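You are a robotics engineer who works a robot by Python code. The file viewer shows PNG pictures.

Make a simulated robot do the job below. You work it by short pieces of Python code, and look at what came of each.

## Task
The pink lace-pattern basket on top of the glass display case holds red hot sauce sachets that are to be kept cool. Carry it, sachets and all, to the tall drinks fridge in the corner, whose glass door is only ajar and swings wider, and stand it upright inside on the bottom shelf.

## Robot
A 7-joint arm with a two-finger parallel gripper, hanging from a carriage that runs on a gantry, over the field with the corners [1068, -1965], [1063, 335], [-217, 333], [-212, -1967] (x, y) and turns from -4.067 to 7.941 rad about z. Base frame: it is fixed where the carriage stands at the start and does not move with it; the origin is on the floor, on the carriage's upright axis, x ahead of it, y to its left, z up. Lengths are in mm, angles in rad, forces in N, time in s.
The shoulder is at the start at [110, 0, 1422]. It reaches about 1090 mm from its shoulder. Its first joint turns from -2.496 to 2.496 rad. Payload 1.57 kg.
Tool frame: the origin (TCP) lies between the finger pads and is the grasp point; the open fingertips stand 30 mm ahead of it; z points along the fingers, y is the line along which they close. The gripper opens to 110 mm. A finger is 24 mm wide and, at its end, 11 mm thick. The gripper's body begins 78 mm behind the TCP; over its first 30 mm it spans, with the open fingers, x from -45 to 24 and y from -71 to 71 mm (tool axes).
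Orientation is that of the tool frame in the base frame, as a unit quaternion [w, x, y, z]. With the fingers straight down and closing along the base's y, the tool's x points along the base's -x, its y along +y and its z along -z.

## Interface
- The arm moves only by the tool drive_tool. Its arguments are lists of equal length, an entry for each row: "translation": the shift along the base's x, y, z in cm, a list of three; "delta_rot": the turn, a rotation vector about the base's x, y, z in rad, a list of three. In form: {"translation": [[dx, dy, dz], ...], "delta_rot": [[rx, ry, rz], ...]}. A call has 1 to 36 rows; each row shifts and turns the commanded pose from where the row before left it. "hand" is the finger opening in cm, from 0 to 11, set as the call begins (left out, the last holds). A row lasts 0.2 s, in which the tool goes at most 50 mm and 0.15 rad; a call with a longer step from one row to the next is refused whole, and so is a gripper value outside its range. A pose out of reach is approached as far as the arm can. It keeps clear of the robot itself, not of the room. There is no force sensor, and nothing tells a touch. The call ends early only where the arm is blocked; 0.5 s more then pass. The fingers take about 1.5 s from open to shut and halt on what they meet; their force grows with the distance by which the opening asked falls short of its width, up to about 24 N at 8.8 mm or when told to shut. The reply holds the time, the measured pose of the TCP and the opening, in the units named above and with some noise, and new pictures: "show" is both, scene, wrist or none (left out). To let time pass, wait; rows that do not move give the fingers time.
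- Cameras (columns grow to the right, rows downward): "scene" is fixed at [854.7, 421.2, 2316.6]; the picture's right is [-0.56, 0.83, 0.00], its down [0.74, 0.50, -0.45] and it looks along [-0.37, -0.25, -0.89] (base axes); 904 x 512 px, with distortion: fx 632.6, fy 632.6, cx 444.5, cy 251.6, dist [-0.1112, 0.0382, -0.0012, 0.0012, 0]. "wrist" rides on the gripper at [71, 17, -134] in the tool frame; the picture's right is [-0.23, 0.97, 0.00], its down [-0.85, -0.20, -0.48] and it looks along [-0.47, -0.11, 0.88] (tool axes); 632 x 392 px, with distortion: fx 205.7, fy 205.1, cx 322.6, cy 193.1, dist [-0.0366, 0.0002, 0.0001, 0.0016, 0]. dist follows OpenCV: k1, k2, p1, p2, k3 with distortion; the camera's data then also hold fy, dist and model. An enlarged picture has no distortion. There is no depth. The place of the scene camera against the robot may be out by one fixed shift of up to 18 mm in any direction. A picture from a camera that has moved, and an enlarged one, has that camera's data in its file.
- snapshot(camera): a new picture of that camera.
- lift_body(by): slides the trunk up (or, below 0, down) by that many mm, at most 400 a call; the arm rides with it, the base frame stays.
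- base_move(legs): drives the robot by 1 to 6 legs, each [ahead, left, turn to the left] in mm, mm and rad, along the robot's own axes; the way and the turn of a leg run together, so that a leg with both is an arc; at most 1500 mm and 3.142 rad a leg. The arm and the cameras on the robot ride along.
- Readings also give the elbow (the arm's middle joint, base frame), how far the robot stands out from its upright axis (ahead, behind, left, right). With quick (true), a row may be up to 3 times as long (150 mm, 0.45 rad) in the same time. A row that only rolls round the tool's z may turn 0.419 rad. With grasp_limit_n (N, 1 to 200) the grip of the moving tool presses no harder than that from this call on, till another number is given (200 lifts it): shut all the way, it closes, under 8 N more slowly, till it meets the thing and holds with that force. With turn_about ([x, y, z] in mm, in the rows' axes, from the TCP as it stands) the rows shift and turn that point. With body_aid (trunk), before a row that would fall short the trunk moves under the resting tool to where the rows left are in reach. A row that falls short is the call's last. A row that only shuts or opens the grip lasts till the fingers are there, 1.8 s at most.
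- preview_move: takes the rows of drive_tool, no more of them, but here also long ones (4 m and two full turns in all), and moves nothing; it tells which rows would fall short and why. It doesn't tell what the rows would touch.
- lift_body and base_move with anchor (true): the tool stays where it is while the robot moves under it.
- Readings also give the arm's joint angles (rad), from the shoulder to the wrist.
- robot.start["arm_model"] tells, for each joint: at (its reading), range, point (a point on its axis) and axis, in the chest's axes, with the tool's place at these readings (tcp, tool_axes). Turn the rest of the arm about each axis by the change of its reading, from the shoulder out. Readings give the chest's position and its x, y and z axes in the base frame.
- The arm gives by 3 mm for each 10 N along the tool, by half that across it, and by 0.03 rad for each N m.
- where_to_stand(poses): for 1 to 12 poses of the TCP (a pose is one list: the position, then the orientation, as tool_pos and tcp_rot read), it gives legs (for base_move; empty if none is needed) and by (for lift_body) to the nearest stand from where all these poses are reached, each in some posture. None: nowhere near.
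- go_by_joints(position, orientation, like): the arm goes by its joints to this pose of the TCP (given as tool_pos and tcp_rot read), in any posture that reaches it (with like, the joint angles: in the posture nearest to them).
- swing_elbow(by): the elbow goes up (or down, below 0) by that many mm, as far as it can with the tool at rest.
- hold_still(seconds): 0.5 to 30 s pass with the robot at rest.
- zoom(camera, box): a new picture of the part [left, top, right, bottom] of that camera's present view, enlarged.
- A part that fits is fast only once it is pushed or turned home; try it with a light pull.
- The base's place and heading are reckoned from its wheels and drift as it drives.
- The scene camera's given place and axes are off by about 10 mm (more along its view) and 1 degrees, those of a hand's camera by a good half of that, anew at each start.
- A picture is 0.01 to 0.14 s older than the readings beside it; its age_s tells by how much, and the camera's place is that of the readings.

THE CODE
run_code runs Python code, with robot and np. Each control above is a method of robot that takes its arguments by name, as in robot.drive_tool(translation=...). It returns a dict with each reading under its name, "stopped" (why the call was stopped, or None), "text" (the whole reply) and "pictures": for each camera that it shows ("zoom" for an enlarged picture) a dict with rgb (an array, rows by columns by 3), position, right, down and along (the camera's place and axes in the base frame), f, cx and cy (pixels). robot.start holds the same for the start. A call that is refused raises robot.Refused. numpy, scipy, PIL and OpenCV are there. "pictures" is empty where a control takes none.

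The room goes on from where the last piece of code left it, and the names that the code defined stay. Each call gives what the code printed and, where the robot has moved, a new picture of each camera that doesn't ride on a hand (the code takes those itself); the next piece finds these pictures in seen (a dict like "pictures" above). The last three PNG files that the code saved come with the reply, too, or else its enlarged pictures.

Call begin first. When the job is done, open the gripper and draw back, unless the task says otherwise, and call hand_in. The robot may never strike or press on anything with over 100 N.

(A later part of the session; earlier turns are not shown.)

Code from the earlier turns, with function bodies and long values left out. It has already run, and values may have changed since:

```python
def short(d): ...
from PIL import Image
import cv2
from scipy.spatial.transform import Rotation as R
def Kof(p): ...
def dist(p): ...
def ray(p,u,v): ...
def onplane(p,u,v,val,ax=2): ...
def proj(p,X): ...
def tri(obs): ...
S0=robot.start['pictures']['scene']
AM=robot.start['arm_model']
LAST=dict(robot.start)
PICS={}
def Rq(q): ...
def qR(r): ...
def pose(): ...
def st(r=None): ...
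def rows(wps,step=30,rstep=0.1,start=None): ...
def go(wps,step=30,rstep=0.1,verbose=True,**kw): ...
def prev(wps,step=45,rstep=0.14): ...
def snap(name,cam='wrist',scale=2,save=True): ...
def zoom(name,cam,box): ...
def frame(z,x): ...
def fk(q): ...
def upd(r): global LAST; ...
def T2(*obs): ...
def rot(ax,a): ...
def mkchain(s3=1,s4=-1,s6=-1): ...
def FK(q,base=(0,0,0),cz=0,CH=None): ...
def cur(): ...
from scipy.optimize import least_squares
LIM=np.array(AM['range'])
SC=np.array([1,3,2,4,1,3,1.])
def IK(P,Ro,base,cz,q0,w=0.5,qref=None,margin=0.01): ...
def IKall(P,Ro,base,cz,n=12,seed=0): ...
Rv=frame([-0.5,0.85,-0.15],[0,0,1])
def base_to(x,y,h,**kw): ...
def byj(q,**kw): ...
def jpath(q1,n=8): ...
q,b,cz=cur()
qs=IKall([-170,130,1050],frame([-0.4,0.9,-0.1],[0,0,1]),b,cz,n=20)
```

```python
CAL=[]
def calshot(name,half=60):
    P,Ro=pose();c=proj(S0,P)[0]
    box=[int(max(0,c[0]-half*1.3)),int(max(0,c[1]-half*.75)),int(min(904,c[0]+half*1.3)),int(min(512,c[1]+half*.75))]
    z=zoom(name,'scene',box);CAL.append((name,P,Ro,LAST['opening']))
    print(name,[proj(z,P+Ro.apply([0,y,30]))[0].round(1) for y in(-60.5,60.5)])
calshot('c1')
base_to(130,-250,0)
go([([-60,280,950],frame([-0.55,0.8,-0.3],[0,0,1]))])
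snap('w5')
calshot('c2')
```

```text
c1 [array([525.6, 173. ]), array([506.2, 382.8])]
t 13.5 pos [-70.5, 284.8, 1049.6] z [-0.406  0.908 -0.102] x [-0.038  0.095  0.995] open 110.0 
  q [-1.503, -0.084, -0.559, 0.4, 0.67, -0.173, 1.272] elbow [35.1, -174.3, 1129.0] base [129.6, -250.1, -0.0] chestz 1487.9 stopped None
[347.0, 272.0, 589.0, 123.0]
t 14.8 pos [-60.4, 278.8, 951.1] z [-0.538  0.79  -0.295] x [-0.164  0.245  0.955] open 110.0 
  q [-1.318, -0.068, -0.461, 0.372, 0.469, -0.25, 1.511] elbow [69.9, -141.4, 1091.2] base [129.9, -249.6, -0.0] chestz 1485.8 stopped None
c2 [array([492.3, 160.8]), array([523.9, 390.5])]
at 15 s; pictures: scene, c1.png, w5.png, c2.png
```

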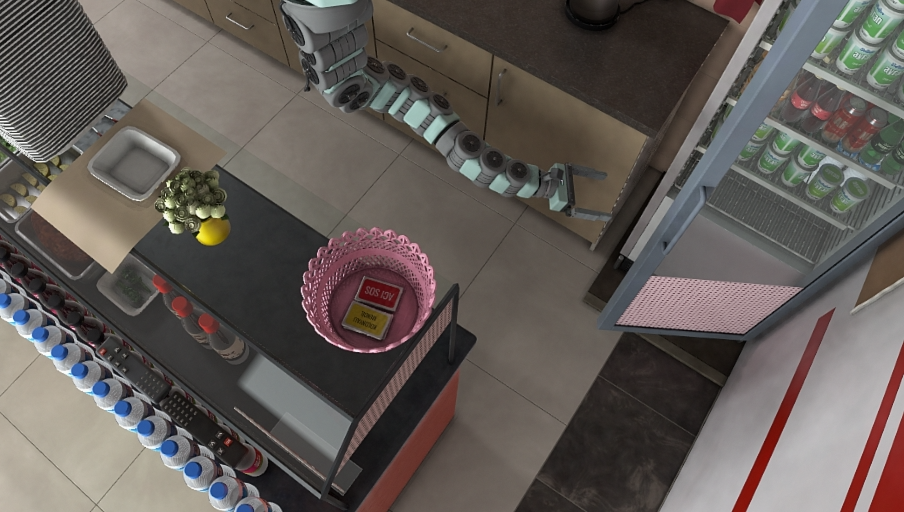

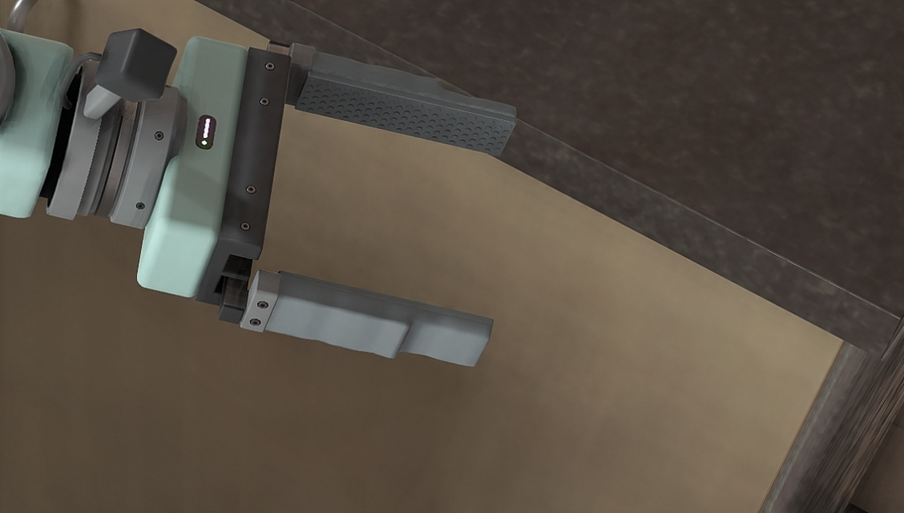

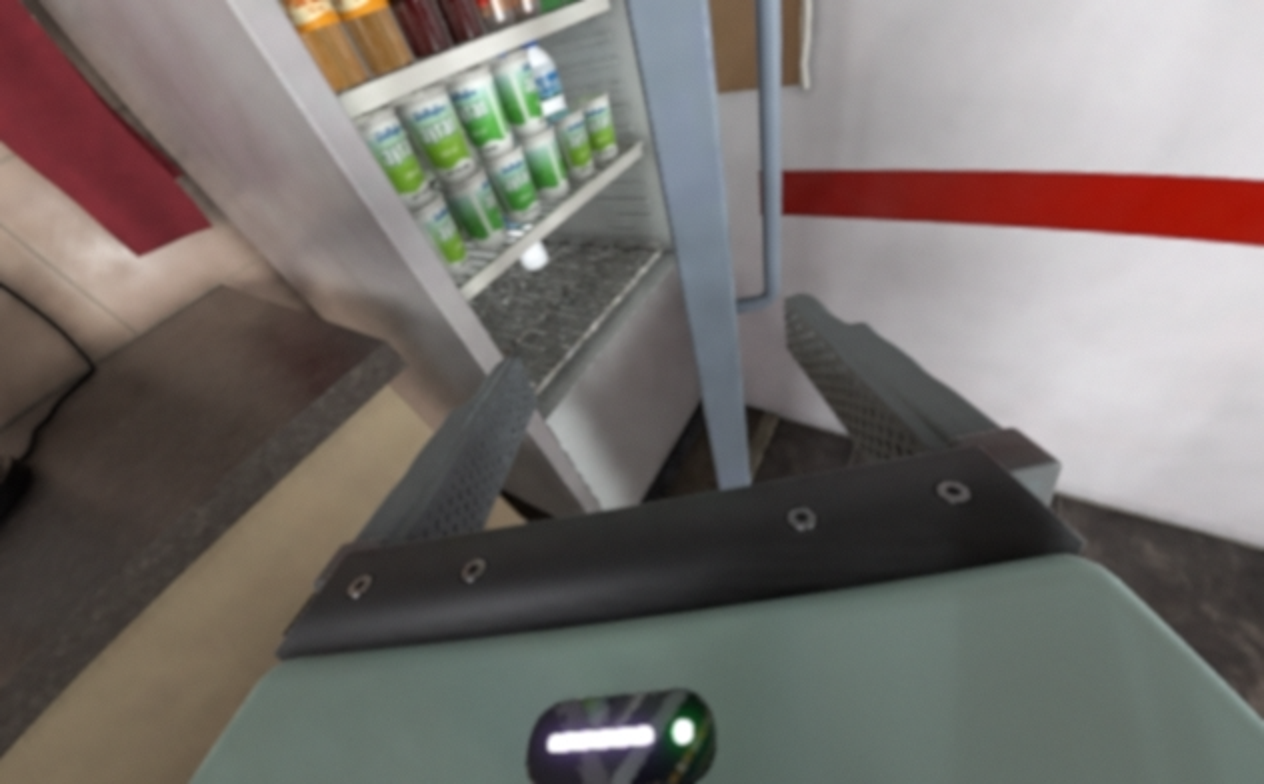

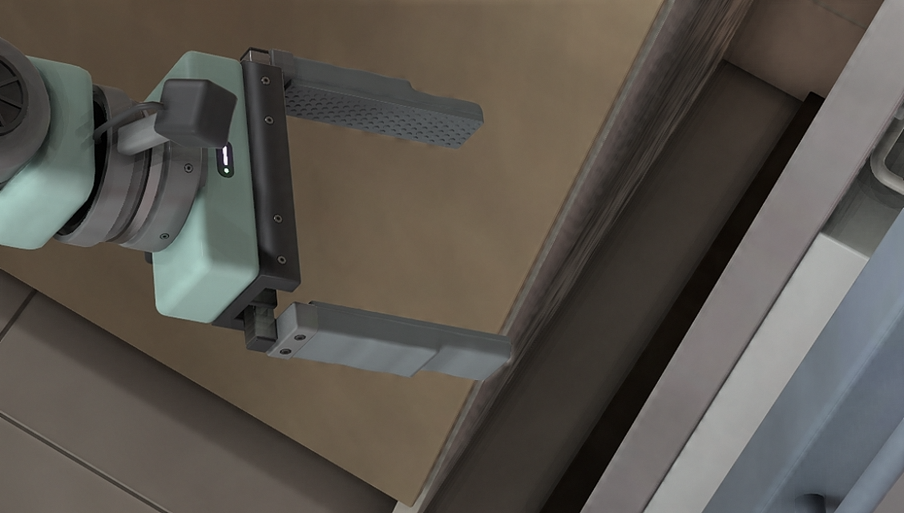

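```python
def corr(p,rv):
    q=dict(p);Rc=R.from_rotvec(rv)
    for k in('right','down','along'): q[k]=Rc.apply(np.array(p[k]))
    return q
obs=[]
P3=np.array([-246.4,234.6,1150.6]);R3=Rq([-0.001,0,1,0])
obs+=[(PICS['zg'],P3+R3.apply([0,-60.5,30]),(268,349)),(PICS['zg'],P3+R3.apply([0,60.5,30]),(437,435))]
for (n,P,Ro,o),uv in zip(CAL,[((510,132),(484,343)),((472,127),(497,358))]):
    obs+=[(PICS[n],P+Ro.apply([0,-60.5,30]),uv[0]),(PICS[n],P+Ro.apply([0,60.5,30]),uv[1])]
def f(rv): return np.r_[np.concatenate([(proj(corr(p,rv),X)[0]-uv)*632/p['f'] for p,X,uv in obs]),rv*50]
s=least_squares(f,np.zeros(3));RV=s.x;print(RV,s.fun)
PICS['S']=corr(S0,RV)
print('shelf2 R',T2(('w4',678,258),('w5',641,143)),T2(('w4',678,258),('w5',641,143),('S',853,229)))
print('shelf3 R',T2(('w4',658,155),('w5',607,3)))
print('shelf1 R',T2(('w4',695,336),('w5',662,251)),T2(('w4',695,336),('w5',662,251),('S',811,263.5)))
print('handle bot',T2(('w5',771,301),('S',665,249)))
print('handle top',T2(('w4',875,89),('S',704,190)))
print('door outer',T2(('W0',661,270),('w1',670,260),('w2',751,215),('w3',739,208),('S',599,329)))
print('plinth',T2(('W0',618,237),('w1',627,225),('w2',702,182),('w3',694,179),('S',584,300)))
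zoom('zf','scene',[590,150,904,360])
```

```text
[ 0.016 -0.003  0.005] [ 1.052 -1.423  0.567 -1.748 -0.617  1.432  0.088  1.296 -0.899  0.397
 -0.28   0.207  0.818 -0.147  0.274]
shelf2 R (array([-472.495,  915.25 ,  830.081]), [4.5, 4.5]) (array([-474.237,  919.746,  828.246]), [4.3, 4.9, 1.5])
shelf3 R (array([-469.472,  903.428, 1046.047]), [3.0, 3.0])
shelf1 R (array([-458.898,  891.612,  624.312]), [1.5, 1.5]) (array([-470.579,  916.689,  608.452]), [2.7, 4.7, 3.8])
handle bot (array([-90.419, 496.887, 834.591]), [6.0, 6.0])
handle top (array([ -96.633,  491.938, 1111.4  ]), [10.4, 10.4])
door outer (array([-150.246,  472.529,   49.334]), [6.4, 10.9, 4.4, 9.1, 7.4])
plinth (array([-248.846,  373.8  ,  -13.076]), [3.3, 4.0, 4.7, 5.0, 4.1])
at 15 s; pictures: zf.png
```

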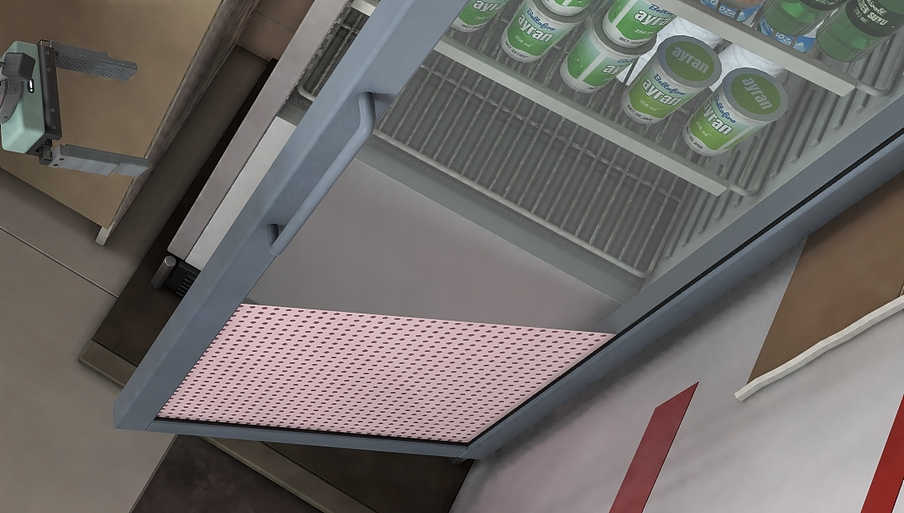

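```python
def V2(*obs):
    A=np.zeros((2,2));b=np.zeros(2);rs=[]
    for n,u,v in obs:
        p=PICS[n]
        if p['rgb'].shape[1]==632: u,v=(u+.5)/2-.5,(v+.5)/2-.5
        o,d=ray(p,u,v);d=d[:2]/np.linalg.norm(d[:2]);M=np.eye(2)-np.outer(d,d);A+=M;b+=M@o[:2];rs.append((o[:2],M))
    X=np.linalg.solve(A,b);return X.round(1),[round(float(np.linalg.norm(M@(X-o))),1) for o,M in rs]
print('A inner end',V2(('w4',802,100),('w5',645,100),('w5',690,330),('w3',1264,528),('w2',1264,532),('w1',775,480)))
print('B outer end',V2(('w4',851,50),('w5',718,100),('w5',740,330),('w3',1264,566),('w2',1264,568),('w1',717,490)))
print('handle',V2(('w4',873,150),('w4',866,290),('w5',770,50),('w5',772,250)))
print('fridge L outer',V2(('w4',425,0),('w4',530,260),('w5',240,0),('w5',420,270)))
print('fridge L inner',V2(('w4',450,0),('w4',540,235),('w5',280,0),('w5',460,285)))
PICS['zfc']=corr(PICS['zf'],RV)
for z in (50,80,110): print(z,onplane(PICS['zfc'],484,459,z),onplane(PICS['zfc'],115,429,z))
print('shelf L',onplane(PICS['w5'],462/2,290/2,-472,0),onplane(PICS['w5'],468/2,299/2,-472,0),onplane(PICS['w5'],535/2,390/2,-472,0))
```

```text
A inner end (array([-149.,  473.]), [2.5, 9.5, 8.4, 10.8, 11.9, 24.3])
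B outer end (array([-111.1,  469.2]), [3.4, 3.9, 5.8, 8.5, 8.1, 15.0])
handle (array([-87. , 505.4]), [0.5, 0.5, 0.3, 0.2])
fridge L outer (array([-450.,  403.]), [1.9, 1.9, 0.9, 0.9])
fridge L inner (array([-445.7,  431. ]), [2.2, 2.1, 2.5, 2.6])
50 [-437.113  991.632   50.   ] [-139.523  475.087   50.   ]
80 [-420.015  984.082   80.   ] [-126.364  474.374   80.   ]
110 [-402.917  976.532  110.   ] [-113.205  473.66   110.   ]
shelf L [-472.     446.115  823.922] [-472.     446.591  809.283] [-472.     461.92   612.891]
at 15 s; pictures: none, as the robot has not moved
```

```python
HINGE=np.array([-428.,968.])
END=np.array([-133.,471.]);d=END-HINGE;RD=np.linalg.norm(d);TH0=np.arctan2(d[0],-d[1]);print(RD,np.degrees(TH0))
def doorpose(th,rad,z,tilt=0.5,yaw=0):
    u=np.array([np.sin(th),-np.cos(th),0]);P=np.r_[HINGE,z]+u*rad
    u2=np.array([np.sin(th+yaw),-np.cos(th+yaw),0])
    return P,frame(-u2*np.cos(tilt)+np.array([0,0,-np.sin(tilt)]),[0,0,1])
def margin(q): return float(np.min(np.minimum(q-LIM[:,0],LIM[:,1]-q)*SC))
def track(poses,b,cz,q0):
    out=[];q=q0
    for P,Ro in poses:
        q,e=IK(P,Ro,b,cz,q,w=1.0)
        if e>3: return None
        if out and np.abs((q-out[-1])*SC).max()>0.9: return None
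        out.append(q)
    return np.array(out)
import time
t0=time.time();res=[]
for z,tilt in((750,0.6),(1190,0.4)):
  path=[doorpose(TH0,RD+90,z,tilt)]+[doorpose(t,RD-15,z,tilt) for t in np.linspace(TH0,np.radians(76),6)]
  for b in[(100,100,1.2),(200,150,1.57),(250,250,1.57),(300,200,2.2),(150,250,0.8)]:
    for cz in ([1300,1480] if z<1000 else [1650]):
        for q0 in IKall(*path[0],b,cz,n=5):
            Q=track(path,b,cz,q0)
            if Q is not None: res.append((min(margin(q) for q in Q),z,b,cz,Q))
res.sort(key=lambda r:-r[0])
for r_ in res[:8]: print(r_[:4],r_[4][0],r_[4][-1])
print(time.time()-t0)
```

```text
577.9567457863953 30.691731136177534
(0.4385601510049778, 750, (250, 250, 1.57), 1480) [-0.828 -0.156 -0.409  0.245  0.426  0.237  2.131] [-0.059  0.168  0.151  0.099  1.371 -0.421  1.015]
(0.010000000000000231, 750, (250, 250, 1.57), 1480) [ 0.357 -0.345 -0.219  0.312 -1.396  0.24  -2.992] [ 0.404  0.165 -0.056  0.12  -2.224  0.427 -2.092]
18.67061424255371
at 15 s; pictures: none, as the robot has not moved
```

```python
S=PICS['S']
for n,(u,v) in dict(basketbot=(374,306),rimfar=(345,235),posttop=(457,285),postbot=(451,361),cornertop=(477,338),corner2=(217,165),glass=(435,283),glass2=(145,88),lemon=(213,232),stack=(128,85),pt2=(354,420),pb2=(325,499)).items():
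    print(n,[onplane(S,u,v,z).round(0).tolist() for z in (900,1100,1200,1300,1400)])
zoom('zc','scene',[250,200,560,512])
zoom('zd','scene',[0,0,400,300])
```

```text
basketbot [[488.0, -17.0, 900.0], [540.0, 45.0, 1100.0], [566.0, 76.0, 1200.0], [592.0, 107.0, 1300.0], [617.0, 138.0, 1400.0]]
rimfar [[377.0, -194.0, 900.0], [445.0, -107.0, 1100.0], [479.0, -64.0, 1200.0], [512.0, -20.0, 1300.0], [546.0, 23.0, 1400.0]]
posttop [[329.0, 115.0, 900.0], [403.0, 159.0, 1100.0], [440.0, 180.0, 1200.0], [477.0, 202.0, 1300.0], [514.0, 223.0, 1400.0]]
postbot [[495.0, 211.0, 900.0], [546.0, 241.0, 1100.0], [571.0, 256.0, 1200.0], [596.0, 270.0, 1300.0], [622.0, 285.0, 1400.0]]
cornertop [[414.0, 230.0, 900.0], [476.0, 257.0, 1100.0], [507.0, 270.0, 1200.0], [538.0, 284.0, 1300.0], [569.0, 297.0, 1400.0]]
corner2 [[410.0, -615.0, 900.0], [473.0, -469.0, 1100.0], [504.0, -396.0, 1200.0], [536.0, -323.0, 1300.0], [567.0, -249.0, 1400.0]]
glass [[355.0, 68.0, 900.0], [426.0, 118.0, 1100.0], [461.0, 143.0, 1200.0], [496.0, 168.0, 1300.0], [531.0, 193.0, 1400.0]]
glass2 [[336.0, -989.0, 900.0], [409.0, -790.0, 1100.0], [446.0, -690.0, 1200.0], [483.0, -591.0, 1300.0], [519.0, -491.0, 1400.0]]
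lemon [[566.0, -479.0, 900.0], [607.0, -352.0, 1100.0], [627.0, -288.0, 1200.0], [647.0, -225.0, 1300.0], [668.0, -161.0, 1400.0]]
stack [[357.0, -1042.0, 900.0], [428.0, -835.0, 1100.0], [463.0, -732.0, 1200.0], [498.0, -628.0, 1300.0], [533.0, -525.0, 1400.0]]
pt2 [[731.0, 111.0, 900.0], [748.0, 155.0, 1100.0], [757.0, 177.0, 1200.0], [766.0, 199.0, 1300.0], [775.0, 221.0, 1400.0]]
pb2 [[900.0, 164.0, 900.0], [894.0, 200.0, 1100.0], [891.0, 218.0, 1200.0], [888.0, 237.0, 1300.0], [884.0, 255.0, 1400.0]]
at 15 s; pictures: zc.png, zd.png
```

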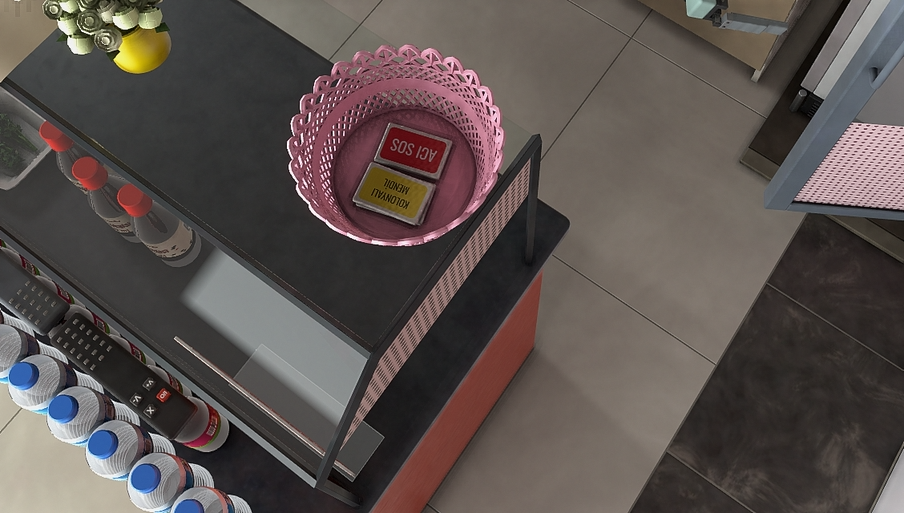

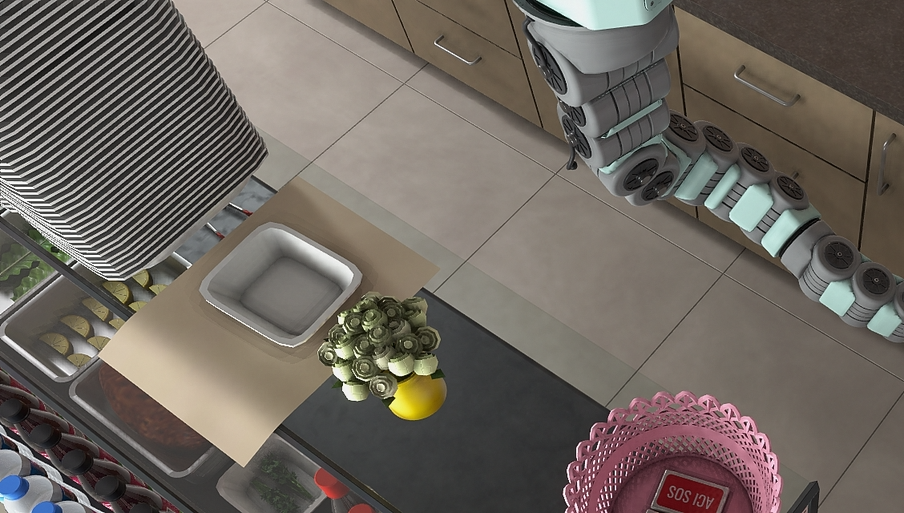

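```python
TILT=0.5
Pp,Rp=doorpose(TH0,RD+130,760,TILT);print(Pp)
q,b,cz=cur()
P0,R0=pose()
from scipy.spatial.transform import Slerp
def interp(a,b_,n):
    s=Slerp([0,1],R.concatenate([a[1],b_[1]]));return [(np.array(a[0])*(1-t)+np.array(b_[0])*t,s(t)) for t in np.linspace(0,1,n+1)[1:]]
def show(q,b,cz,e=0): print(q,round(margin(q),2),round(e,1),FK(q,b,cz)[0][[3,5,7,9,12]].round(0).astype(int).tolist())
for t in np.linspace(0,1,4)[1:]:
    bb=np.array(b)*(1-t)+np.array([130,-50,0.6])*t;q,e=IK(P0,R0,bb,cz,q,w=1);show(q,bb,cz,e)
b=bb
for P_,R_ in interp((P0,R0),(Pp,Rp),4):
    q,e=IK(P_,R_,b,cz,q,w=1);show(q,b,cz,e)
for t in np.linspace(0,1,7)[1:]:
    bb=np.array(b)*(1-t)+np.array([230,230,1.57])*t;q,e=IK(Pp,Rp,bb,cz,q,w=1);show(q,bb,cz,e)
b=bb;print()
for P_,R_ in [doorpose(t,RD-15,760,TILT) for t in np.linspace(TH0,np.radians(76),8)]:
    q,e=IK(P_,R_,b,cz,q,w=1);show(q,b,cz,e)
```

```text
[-66.646 359.21  760.   ]
[-1.359 -0.134 -0.464  0.45   0.539 -0.255  1.507] 0.33 0.0 [[237, -187, 1358], [207, -235, 1245], [108, -237, 1165], [65, -144, 1090], [85, 36, 1040]]
[-1.421 -0.193 -0.478  0.5    0.667 -0.226  1.46 ] 0.3 0.0 [[240, -110, 1362], [228, -182, 1259], [134, -219, 1182], [81, -142, 1098], [87, 37, 1040]]
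[-1.567 -0.243 -0.521  0.524  0.914 -0.157  1.285] 0.22 0.0 [[247, -26, 1365], [265, -111, 1274], [188, -184, 1207], [120, -133, 1113], [91, 39, 1042]]
[-1.319 -0.224 -0.41   0.479  0.935 -0.158  1.339] 0.44 0.0 [[235, -28, 1364], [237, -110, 1266], [163, -167, 1181], [106, -111, 1083], [83, 61, 1007]]
[-1.167 -0.194 -0.334  0.429  1.001 -0.144  1.325] 0.59 0.0 [[228, -24, 1362], [221, -97, 1256], [151, -142, 1159], [101, -83, 1058], [76, 84, 973]]
[-1.057 -0.157 -0.284  0.371  1.123 -0.125  1.228] 0.69 0.0 [[223, -18, 1359], [210, -77, 1246], [145, -110, 1140], [99, -52, 1036], [68, 108, 940]]
[-0.894 -0.121 -0.264  0.302  1.299 -0.12   0.987] 0.73 0.0 [[219, -11, 1358], [199, -55, 1238], [133, -71, 1128], [90, -14, 1021], [60, 133, 906]]
[-0.759 -0.168 -0.278  0.319  1.447 -0.13   0.792] 0.7 0.0 [[225, 40, 1360], [204, -20, 1248], [135, -51, 1144], [90, -5, 1033], [60, 134, 908]]
[-0.586 -0.212 -0.287  0.327  1.58  -0.152  0.597] 0.62 0.0 [[227, 91, 1363], [204, 16, 1260], [132, -26, 1162], [87, 8, 1047], [60, 135, 910]]
[-0.403 -0.25  -0.28   0.328  1.709 -0.178  0.428] 0.51 0.0 [[227, 140, 1366], [202, 55, 1272], [130, 2, 1179], [85, 24, 1061], [60, 137, 912]]
[-0.221 -0.281 -0.26   0.321  1.844 -0.205  0.279] 0.42 0.0 [[226, 189, 1368], [200, 95, 1283], [130, 34, 1194], [86, 42, 1073], [60, 139, 913]]
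[-0.047 -0.302 -0.233  0.307  1.985 -0.233  0.14 ] 0.35 0.0 [[225, 236, 1370], [198, 137, 1291], [132, 67, 1205], [90, 62, 1084], [61, 141, 915]]
[ 0.117 -0.316 -0.205  0.286  2.125 -0.263  0.008] 0.31 0.0 [[223, 282, 1371], [198, 179, 1296], [137, 102, 1213], [96, 83, 1092], [62, 143, 917]]

[ 0.147 -0.247 -0.328  0.26   1.949 -0.191 -0.02 ] 0.51 0.0 [[223, 294, 1365], [190, 212, 1272], [104, 168, 1186], [42, 179, 1073], [-10, 265, 913]]
[-0.244 -0.199 -0.285  0.325  1.923 -0.117  0.391] 0.66 0.0 [[239, 303, 1362], [239, 229, 1256], [183, 171, 1156], [128, 193, 1042], [66, 312, 909]]
[-0.601 -0.166 -0.109  0.365  2.055 -0.052  0.783] 0.76 0.0 [[248, 314, 1360], [277, 258, 1246], [277, 211, 1127], [233, 245, 1011], [138, 370, 905]]
[-0.716 -0.155  0.089  0.363  2.182 -0.059  1.054] 0.68 0.0 [[250, 317, 1359], [292, 277, 1243], [332, 266, 1122], [306, 317, 1007], [202, 437, 905]]
[-0.672 -0.124  0.225  0.321  2.271 -0.138  1.139] 0.59 0.0 [[245, 321, 1358], [285, 294, 1238], [343, 310, 1124], [338, 379, 1015], [254, 508, 906]]
[-0.649 -0.063  0.303  0.24   2.314 -0.248  1.11 ] 0.55 0.0 [[238, 330, 1356], [268, 323, 1231], [329, 363, 1124], [344, 444, 1025], [296, 584, 908]]
[-0.553  0.059  0.32   0.109  2.114 -0.389  0.977] 0.62 0.0 [[224, 350, 1356], [230, 380, 1231], [283, 442, 1130], [319, 526, 1037], [327, 664, 913]]
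[ 0.256  0.246  0.038 -0.006  1.226 -0.418  0.748] 0.79 11.9 [[242, 385, 1365], [267, 469, 1269], [298, 551, 1172], [330, 631, 1075], [348, 745, 929]]
at 15 s; pictures: none, as the robot has not moved
```

```python
base_to(130,-100,0.4,anchor=True)
prev([(Pp,Rp)])
go([(Pp,Rp)],hand=9)
snap('w6')
```

```text
t 21.7 pos [-60.4, 279.4, 950.2] z [-0.54   0.788 -0.295] x [-0.167  0.243  0.955] open 110.0 
  q [-1.445, -0.211, -0.515, 0.506, 0.7, -0.232, 1.363] elbow [77.3, -135.8, 1107.0] base [128.9, -100.3, 0.399] chestz 1486.0 stopped None
[347.0, 143.0, 465.0, 201.0]
every row is in reach
t 23.7 pos [-63.9, 358.1, 760.0] z [-0.444  0.758 -0.478] x [-0.243  0.412  0.878] open 89.6 
  q [-1.194, -0.049, -0.229, 0.265, 1.367, -0.077, 1.094] elbow [115.5, -19.4, 1009.9] base [128.9, -100.3, 0.399] chestz 1484.3 stopped None
at 24 s; pictures: scene, w6.png
```

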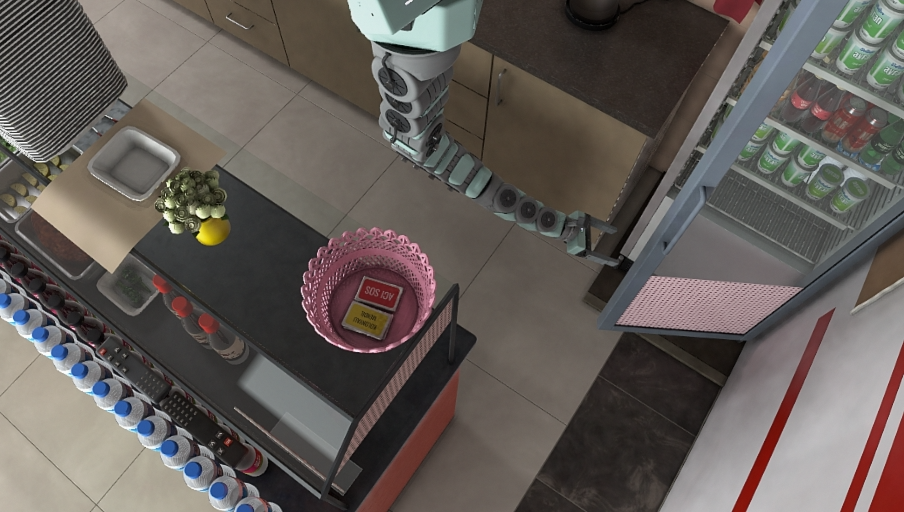

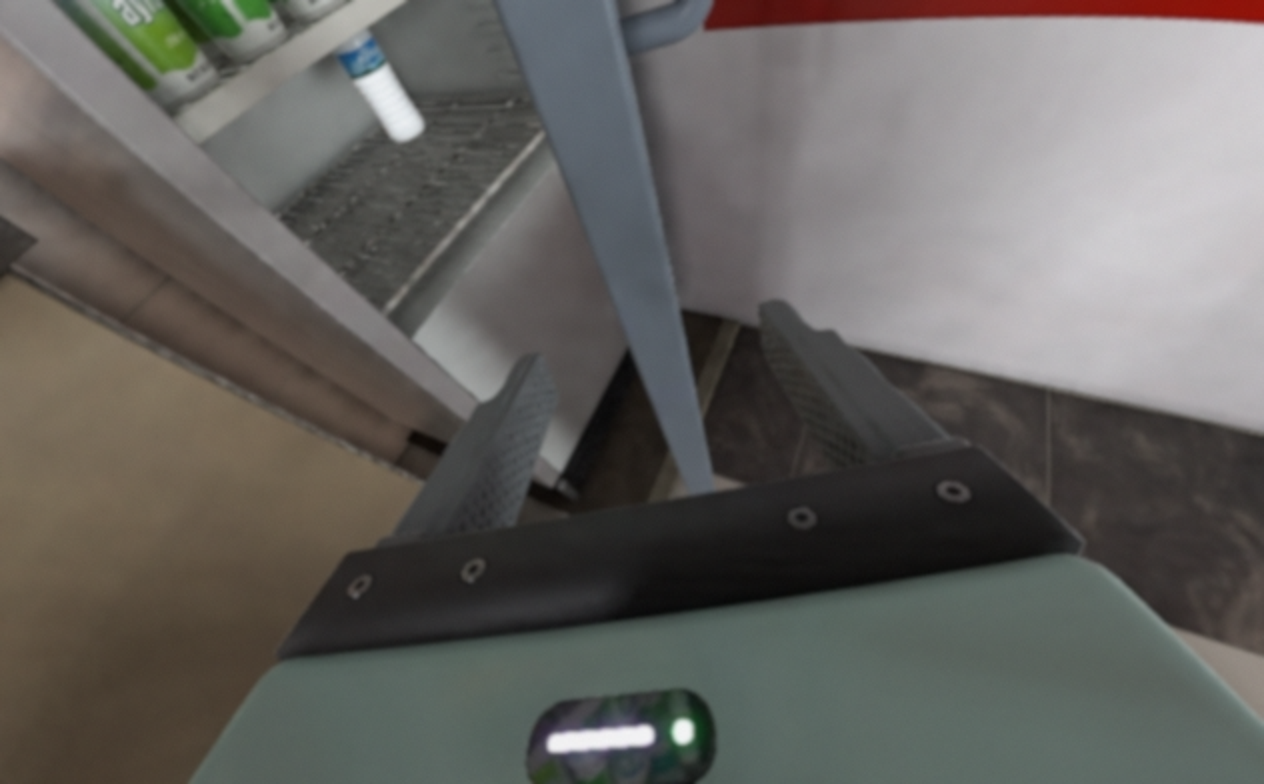

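```python
print('A',V2(('w4',802,100),('w5',645,100),('w6',497,0),('w6',560,170),('w3',1264,528),('w2',1264,532)))
print('B',V2(('w4',851,50),('w5',718,100),('w6',615,0),('w6',655,190),('w3',1264,566),('w2',1264,568)))
print('bottle',T2(('w5',536,262),('w6',407,133)),onplane(PICS['w6'],407/2,133/2,605))
print('handle',T2(('w5',771,301),('w6',700,22)))
print('shelf2 L',T2(('w5',468,299),('w6',199,144)),T2(('w5',460,288),('w6',174,118)))
print('shelf1',[onplane(PICS['w6'],u/2,v/2,605).round(0) for u,v in((388,311),(545,134),(415,100),(280,217),(520,100))])
for n in('A','B'):pass
def overlay(name,segs,out=None):
    p=PICS[name];s=2 if p['rgb'].shape[1]==632 else 1
    im=np.array(Image.fromarray(p['rgb']).resize((p['rgb'].shape[1]*s,p['rgb'].shape[0]*s),Image.BICUBIC))
    for pl in segs:
        pl=np.array(pl,float)
        X=np.concatenate([np.linspace(pl[i],pl[i+1],max(2,60//len(pl))) for i in range(len(pl)-1)])
        C=X-p['position'];zz=C@p['along'];ok=(zz>20)&(np.hypot(C@p['right'],C@p['down'])<2.2*zz)
        uv=(proj(p,X)+.5)*s-.5
        for i in range(len(X)-1):
            if ok[i] and ok[i+1]: cv2.line(im,tuple(int(round(a)) for a in uv[i]),tuple(int(round(a)) for a in uv[i+1]),(255,255,0),1)
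    Image.fromarray(im).save((out or name+'o')+'.png')
overlay('w6',[[(-150,462,100),(-150,462,1900)],[(-115,480,100),(-115,480,1900)],[(-472,446,605),(-472,915,605)],[(-472,446,810),(-472,915,810)]])
```

```text
A (array([-148.3,  454.3]), [3.6, 0.1, 0.9, 1.8, 1.6, 0.6])
B (array([-111.7,  479.4]), [3.9, 0.2, 1.9, 1.1, 1.3, 0.8])
bottle (array([-768.769,  797.12 ,  620.077]), [5.3, 5.3]) [-803.246  814.414  605.   ]
handle (array([-90.101, 507.926, 821.934]), [0.7, 0.7])
shelf2 L (array([-458.739,  434.081,  814.389]), [6.1, 6.1]) (array([-458.482,  433.75 ,  833.018]), [4.7, 4.7])
shelf1 [array([-469.,  441.,  605.]), array([-475.,  811.,  605.]), array([-905.,  942.,  605.]), array([-887.,  561.,  605.]), array([-602.,  921.,  605.])]
at 24 s; pictures: w6o.png
```

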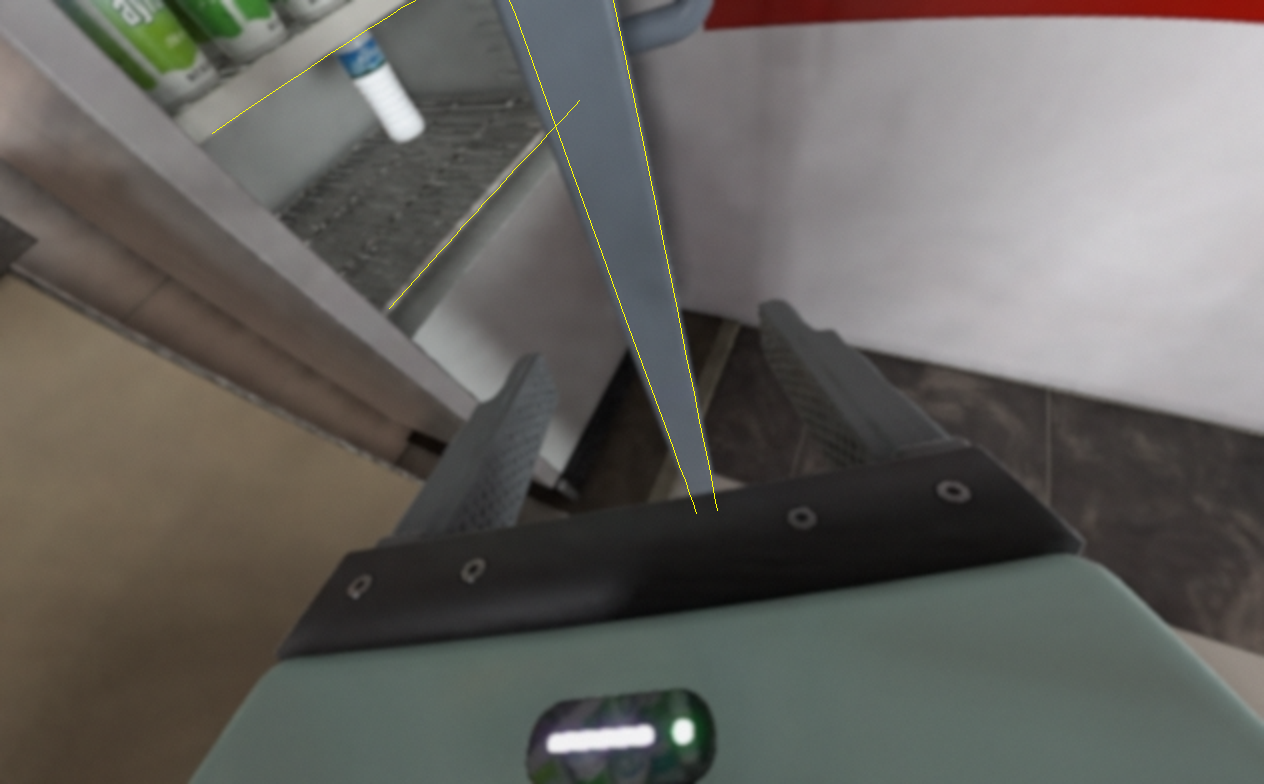

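```python
END=np.array([-130.,467.]);d=END-HINGE;RD=np.linalg.norm(d);TH0=np.arctan2(d[0],-d[1]);print(RD,np.degrees(TH0))
ZD=748
go([doorpose(TH0,RD+60,ZD,TILT)])
base_to(180,70,1.0,anchor=True)
show(*cur())
base_to(230,220,1.5,anchor=True)
show(*cur())
snap('w7')
```

```text
582.9279543820145 30.7446210505078
t 25.5 pos [-101.0, 414.8, 747.5] z [-0.452  0.751 -0.482] x [-0.25   0.412  0.876] open 89.6 
  q [-0.698, 0.007, -0.332, 0.105, 1.819, -0.099, 0.201] elbow [93.7, 74.3, 1028.4] base [128.9, -100.3, 0.399] chestz 1484.3 stopped None
t 34.8 pos [-100.6, 416.8, 747.5] z [-0.452  0.752 -0.479] x [-0.246  0.412  0.878] open 89.6 
  q [-0.525, -0.159, -0.307, 0.26, 1.929, -0.126, 0.218] elbow [85.0, 78.3, 1036.9] base [184.8, 69.1, 0.994] chestz 1485.2 stopped None
[347.0, 140.0, 479.0, 115.0]
[-0.525 -0.159 -0.307  0.26   1.929 -0.126  0.218] 0.64 0 [[241, 131, 1359], [218, 73, 1246], [143, 44, 1145], [85, 78, 1035], [31, 194, 895]]
t 42.7 pos [-98.8, 418.7, 748.1] z [-0.45   0.754 -0.48 ] x [-0.242  0.414  0.878] open 89.6 
  q [0.012, -0.26, -0.269, 0.257, 2.124, -0.222, -0.061] elbow [84.3, 128.9, 1068.5] base [233.3, 221.6, 1.49] chestz 1485.8 stopped None
[347.0, 174.0, 407.0, 100.0]
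[ 0.012 -0.26  -0.269  0.257  2.124 -0.222 -0.061] 0.48 0 [[234, 278, 1366], [208, 190, 1275], [137, 131, 1185], [83, 128, 1068], [33, 200, 901]]
at 43 s; pictures: scene, w7.png
```

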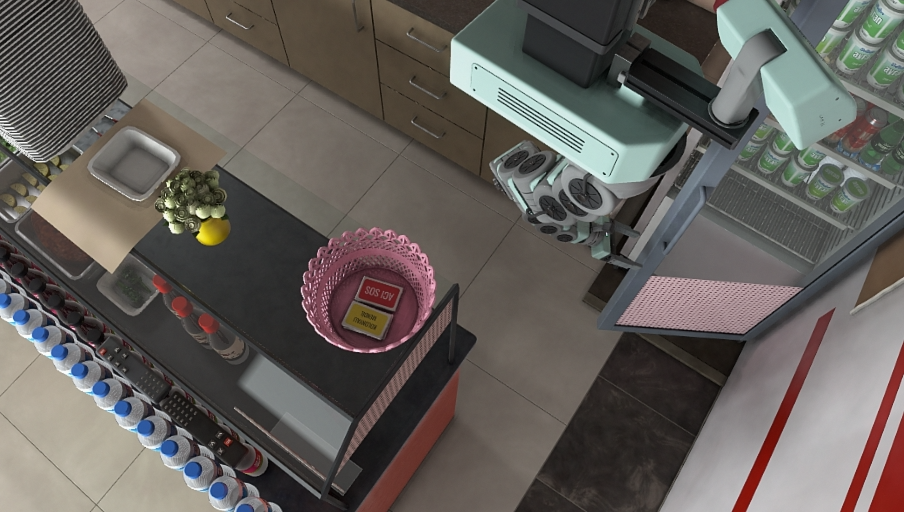

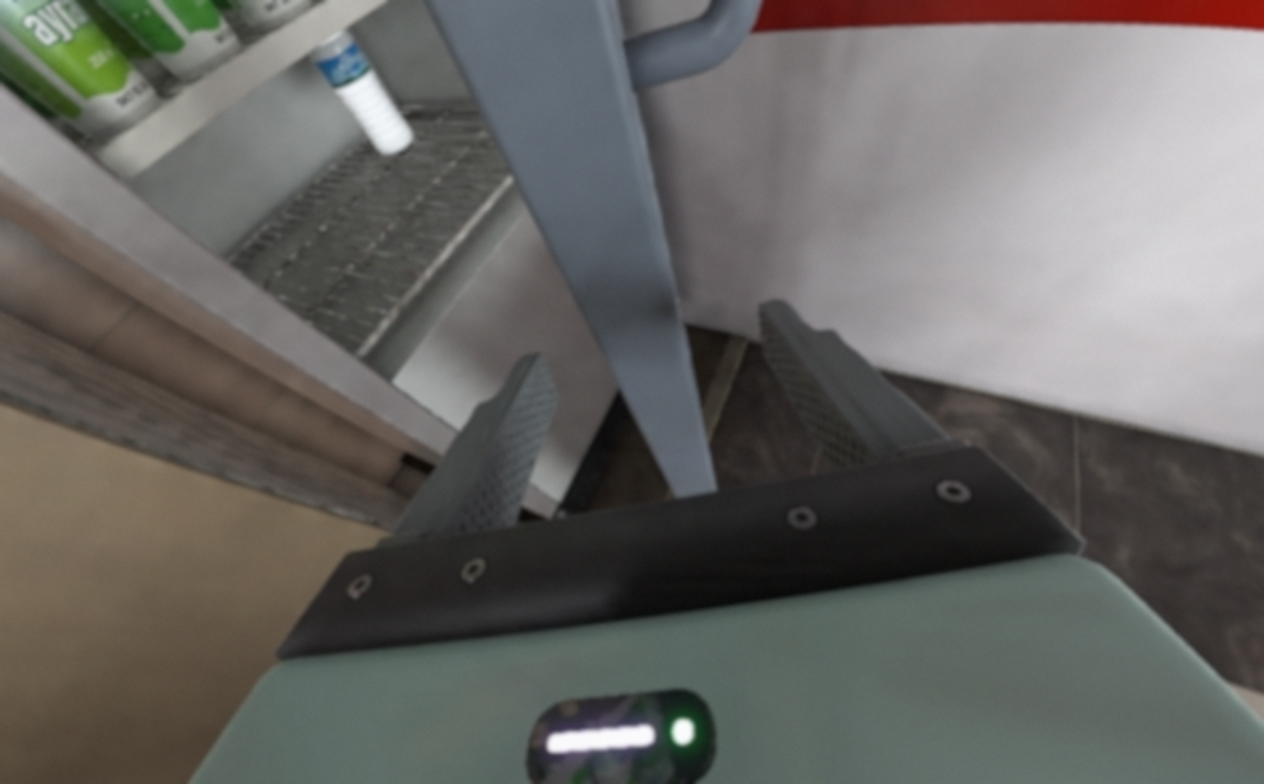

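```python
go([doorpose(TH0,RD-8,ZD,TILT)],step=15)
snap('w8')
upd(robot.drive_tool(translation=[[0,0,0]],delta_rot=[[0,0,0]],hand=6.2));st()
def arc(t0,t1,rad,dth=np.radians(1.0),z=None,tilt=None,**kw):
    n=int(np.ceil(abs(t1-t0)/dth))
    ts=t0+(t1-t0)*(0.5-0.5*np.cos(np.linspace(0,np.pi,n+1)))[1:]
    return [doorpose(t,rad,z or ZD,TILT if tilt is None else tilt) for t in ts]
A1=arc(TH0,np.radians(42),RD-8)
prev(A1)
go(A1)
snap('w9')
```

```text
t 44.9 pos [-133.5, 474.4, 748.4] z [-0.449  0.754 -0.478] x [-0.244  0.411  0.878] open 89.6 
  q [0.059, -0.225, -0.311, 0.236, 2.08, -0.194, -0.108] elbow [56.6, 179.6, 1058.6] base [233.3, 221.6, 1.49] chestz 1485.8 stopped None
t 45.9 pos [-134.0, 473.2, 748.6] z [-0.449  0.754 -0.478] x [-0.244  0.411  0.878] open 62.0 
  q [0.058, -0.227, -0.311, 0.236, 2.08, -0.194, -0.106] elbow [58.3, 174.0, 1063.5] base [233.3, 221.6, 1.49] chestz 1485.8 stopped None
every row is in reach
t 48.8 pos [-42.6, 542.3, 747.0] z [-0.586  0.654 -0.479] x [-0.319  0.357  0.878] open 62.0 
  q [-0.553, -0.161, -0.152, 0.335, 2.129, -0.08, 0.564] elbow [210.1, 222.4, 1009.6] base [233.3, 221.6, 1.49] chestz 1485.8 stopped None
at 49 s; pictures: scene, w8.png, w9.png
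```

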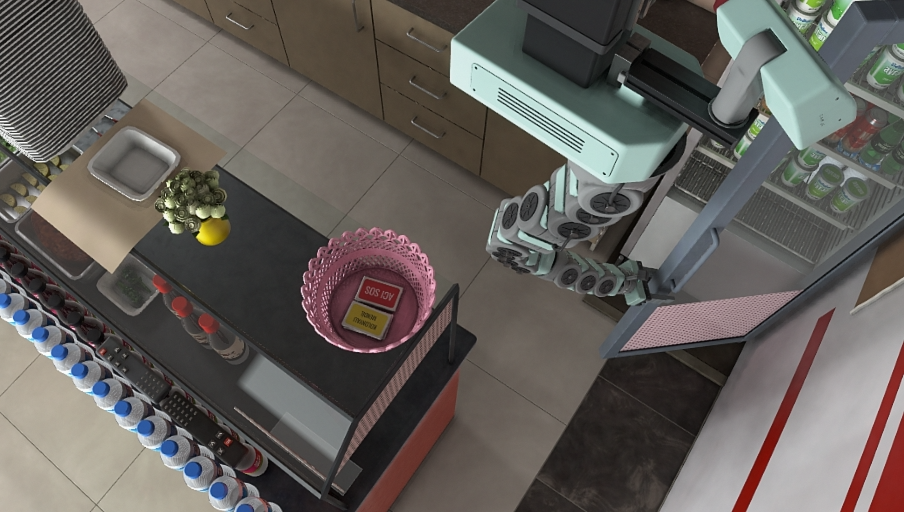

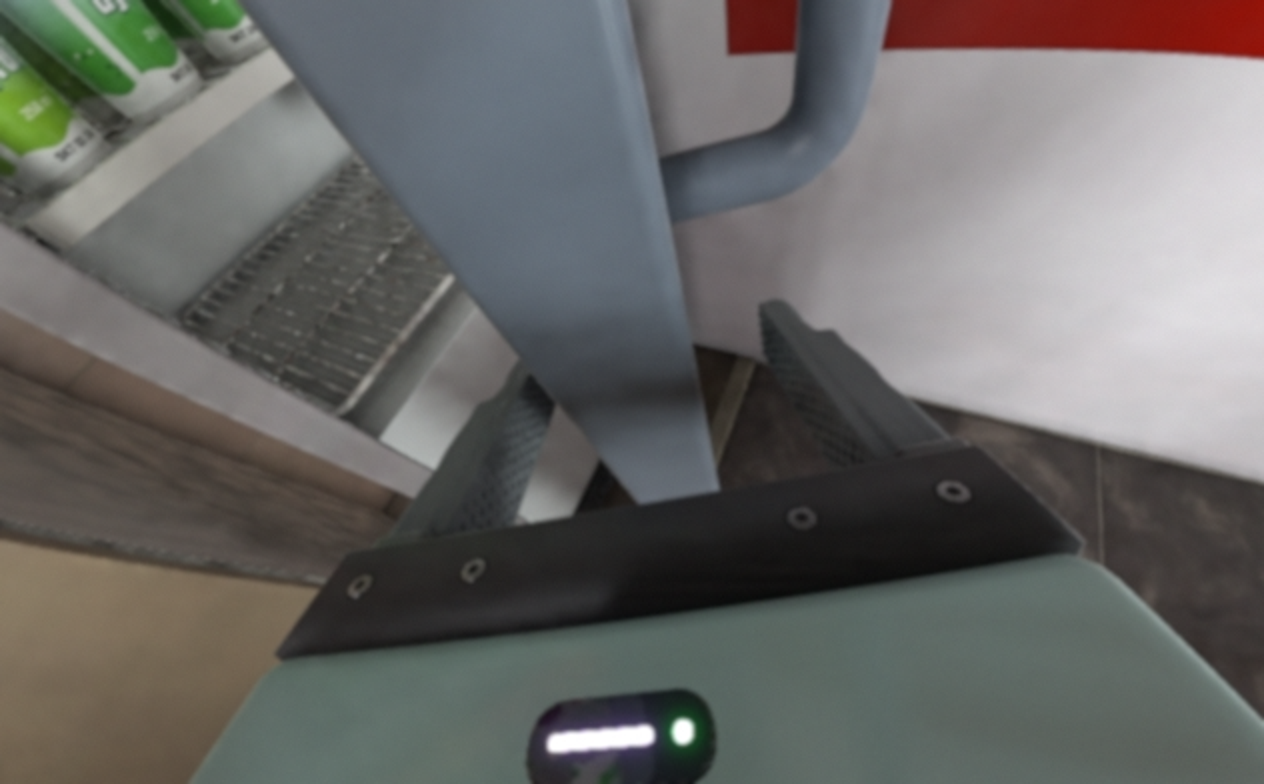

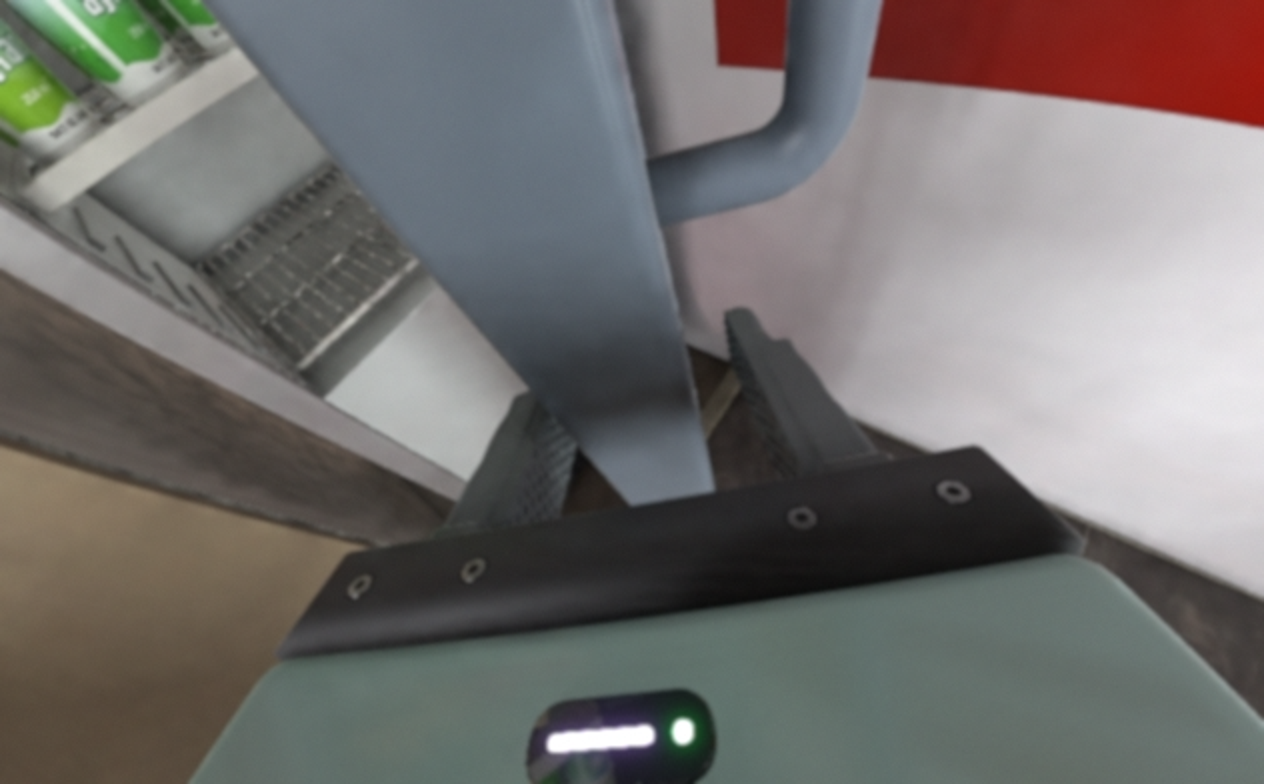

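```python
def sim(wps,every=3):
    q,b,cz=cur()
    for i,(P_,R_) in enumerate(wps):
        q,e=IK(P_,R_,b,cz,q,w=0.5)
        if i%every==0 or i==len(wps)-1: show(q,b,cz,e)
A2=arc(np.radians(42),np.radians(60),RD-8)
sim(A2);prev(A2)
go(A2)
show(*cur())
snap('w10')
```

```text
[-0.579 -0.16  -0.147  0.34   2.131 -0.074  0.586] 0.73 0.0 [[253, 300, 1360], [273, 243, 1245], [259, 193, 1127], [214, 224, 1011], [130, 347, 894]]
[-0.657 -0.154 -0.088  0.347  2.169 -0.064  0.693] 0.69 0.0 [[254, 302, 1359], [281, 250, 1243], [282, 208, 1122], [242, 243, 1005], [151, 367, 894]]
[-0.751 -0.147  0.026  0.348  2.245 -0.064  0.861] 0.62 0.0 [[256, 305, 1359], [292, 262, 1241], [318, 240, 1117], [288, 285, 1001], [190, 406, 893]]
[-0.78  -0.133  0.144  0.329  2.317 -0.098  0.991] 0.55 0.0 [[255, 307, 1358], [294, 275, 1239], [340, 277, 1119], [324, 334, 1005], [231, 456, 894]]
[-0.774 -0.109  0.224  0.294  2.364 -0.153  1.042] 0.5 0.0 [[252, 311, 1357], [289, 288, 1236], [344, 309, 1121], [342, 377, 1011], [265, 504, 895]]
[-0.773 -0.088  0.262  0.262  2.385 -0.196  1.047] 0.48 0.0 [[249, 314, 1357], [283, 299, 1233], [341, 330, 1122], [346, 404, 1016], [283, 536, 896]]
[-0.774 -0.083  0.269  0.255  2.388 -0.205  1.045] 0.47 0.0 [[248, 315, 1357], [282, 302, 1233], [339, 335, 1122], [347, 410, 1016], [287, 542, 896]]
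every row is in reach
t 53.0 pos [68.8, 679.8, 748.6] z [-0.76   0.437 -0.481] x [-0.417  0.24   0.877] open 62.0 
  q [-0.777, -0.084, 0.267, 0.255, 2.391, -0.204, 1.038] elbow [345.9, 409.3, 1016.3] base [233.3, 221.6, 1.49] chestz 1486.3 stopped None
[-0.777 -0.084  0.267  0.255  2.391 -0.204  1.038] 0.47 0 [[249, 315, 1357], [282, 301, 1233], [340, 334, 1122], [347, 408, 1016], [286, 540, 896]]
at 53 s; pictures: scene, w10.png
```

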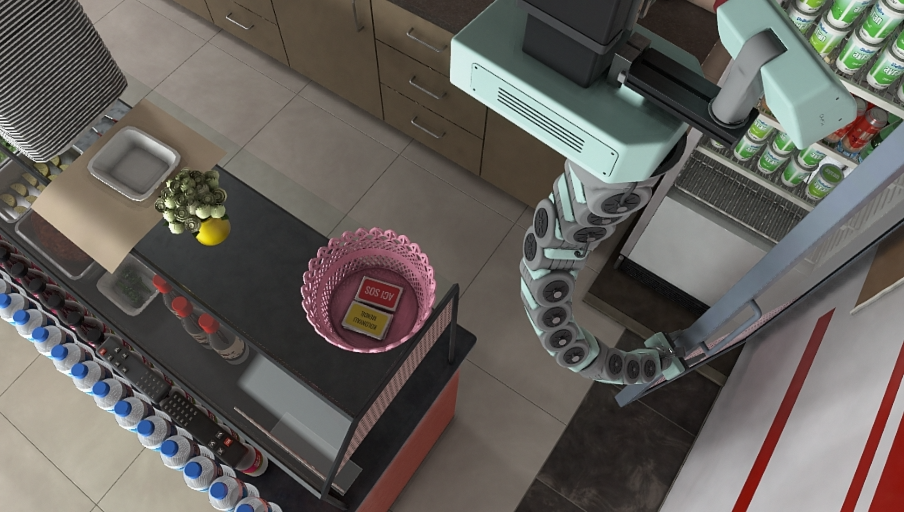

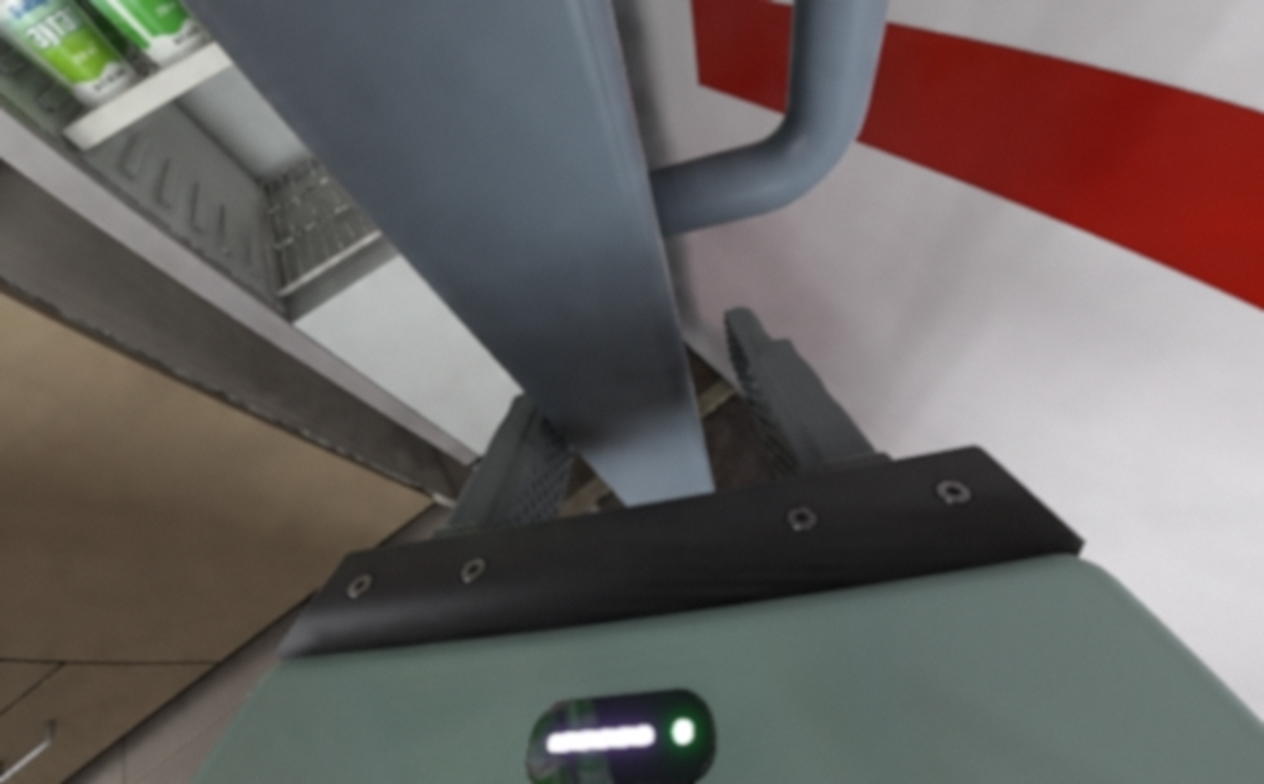

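```python
upd(robot.lift_body(by=-90,anchor=True));st();show(*cur())
A3=arc(np.radians(60),np.radians(73),RD-3)
sim(A3);prev(A3)
```

```text
t 54.9 pos [68.4, 679.7, 748.8] z [-0.762  0.436 -0.479] x [-0.416  0.238  0.878] open 62.0 
  q [-0.822, -0.164, 0.435, 0.375, 2.489, -0.106, 1.368] elbow [400.6, 420.7, 990.6] base [233.3, 221.6, 1.49] chestz 1398.7 stopped None
[-0.822 -0.164  0.435  0.375  2.489 -0.106  1.368] 0.37 0 [[260, 305, 1273], [319, 281, 1163], [402, 333, 1080], [399, 422, 989], [291, 544, 892]]
[-0.801 -0.164  0.437  0.374  2.495 -0.116  1.355] 0.37 0.0 [[259, 305, 1273], [319, 279, 1163], [402, 330, 1081], [402, 419, 989], [297, 543, 892]]
[-0.795 -0.143  0.453  0.342  2.518 -0.163  1.331] 0.34 0.0 [[256, 308, 1272], [312, 288, 1159], [395, 343, 1079], [402, 437, 991], [312, 571, 893]]
[-0.829 -0.1    0.469  0.273  2.536 -0.248  1.281] 0.32 0.0 [[251, 314, 1270], [298, 308, 1152], [377, 374, 1075], [395, 473, 994], [334, 620, 894]]
[-0.892 -0.04   0.476  0.18   2.497 -0.345  1.209] 0.3 0.0 [[244, 323, 1269], [275, 335, 1146], [346, 413, 1071], [376, 515, 997], [352, 671, 896]]
[-0.918  0.017  0.476  0.108  2.404 -0.414  1.136] 0.3 0.0 [[236, 331, 1268], [251, 357, 1146], [314, 443, 1071], [354, 544, 1000], [359, 700, 898]]
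[-0.918  0.022  0.476  0.102  2.393 -0.419  1.128] 0.31 0.0 [[235, 332, 1268], [249, 359, 1146], [311, 446, 1071], [352, 547, 1000], [360, 702, 898]]
every row is in reach
at 55 s; pictures: scene
```

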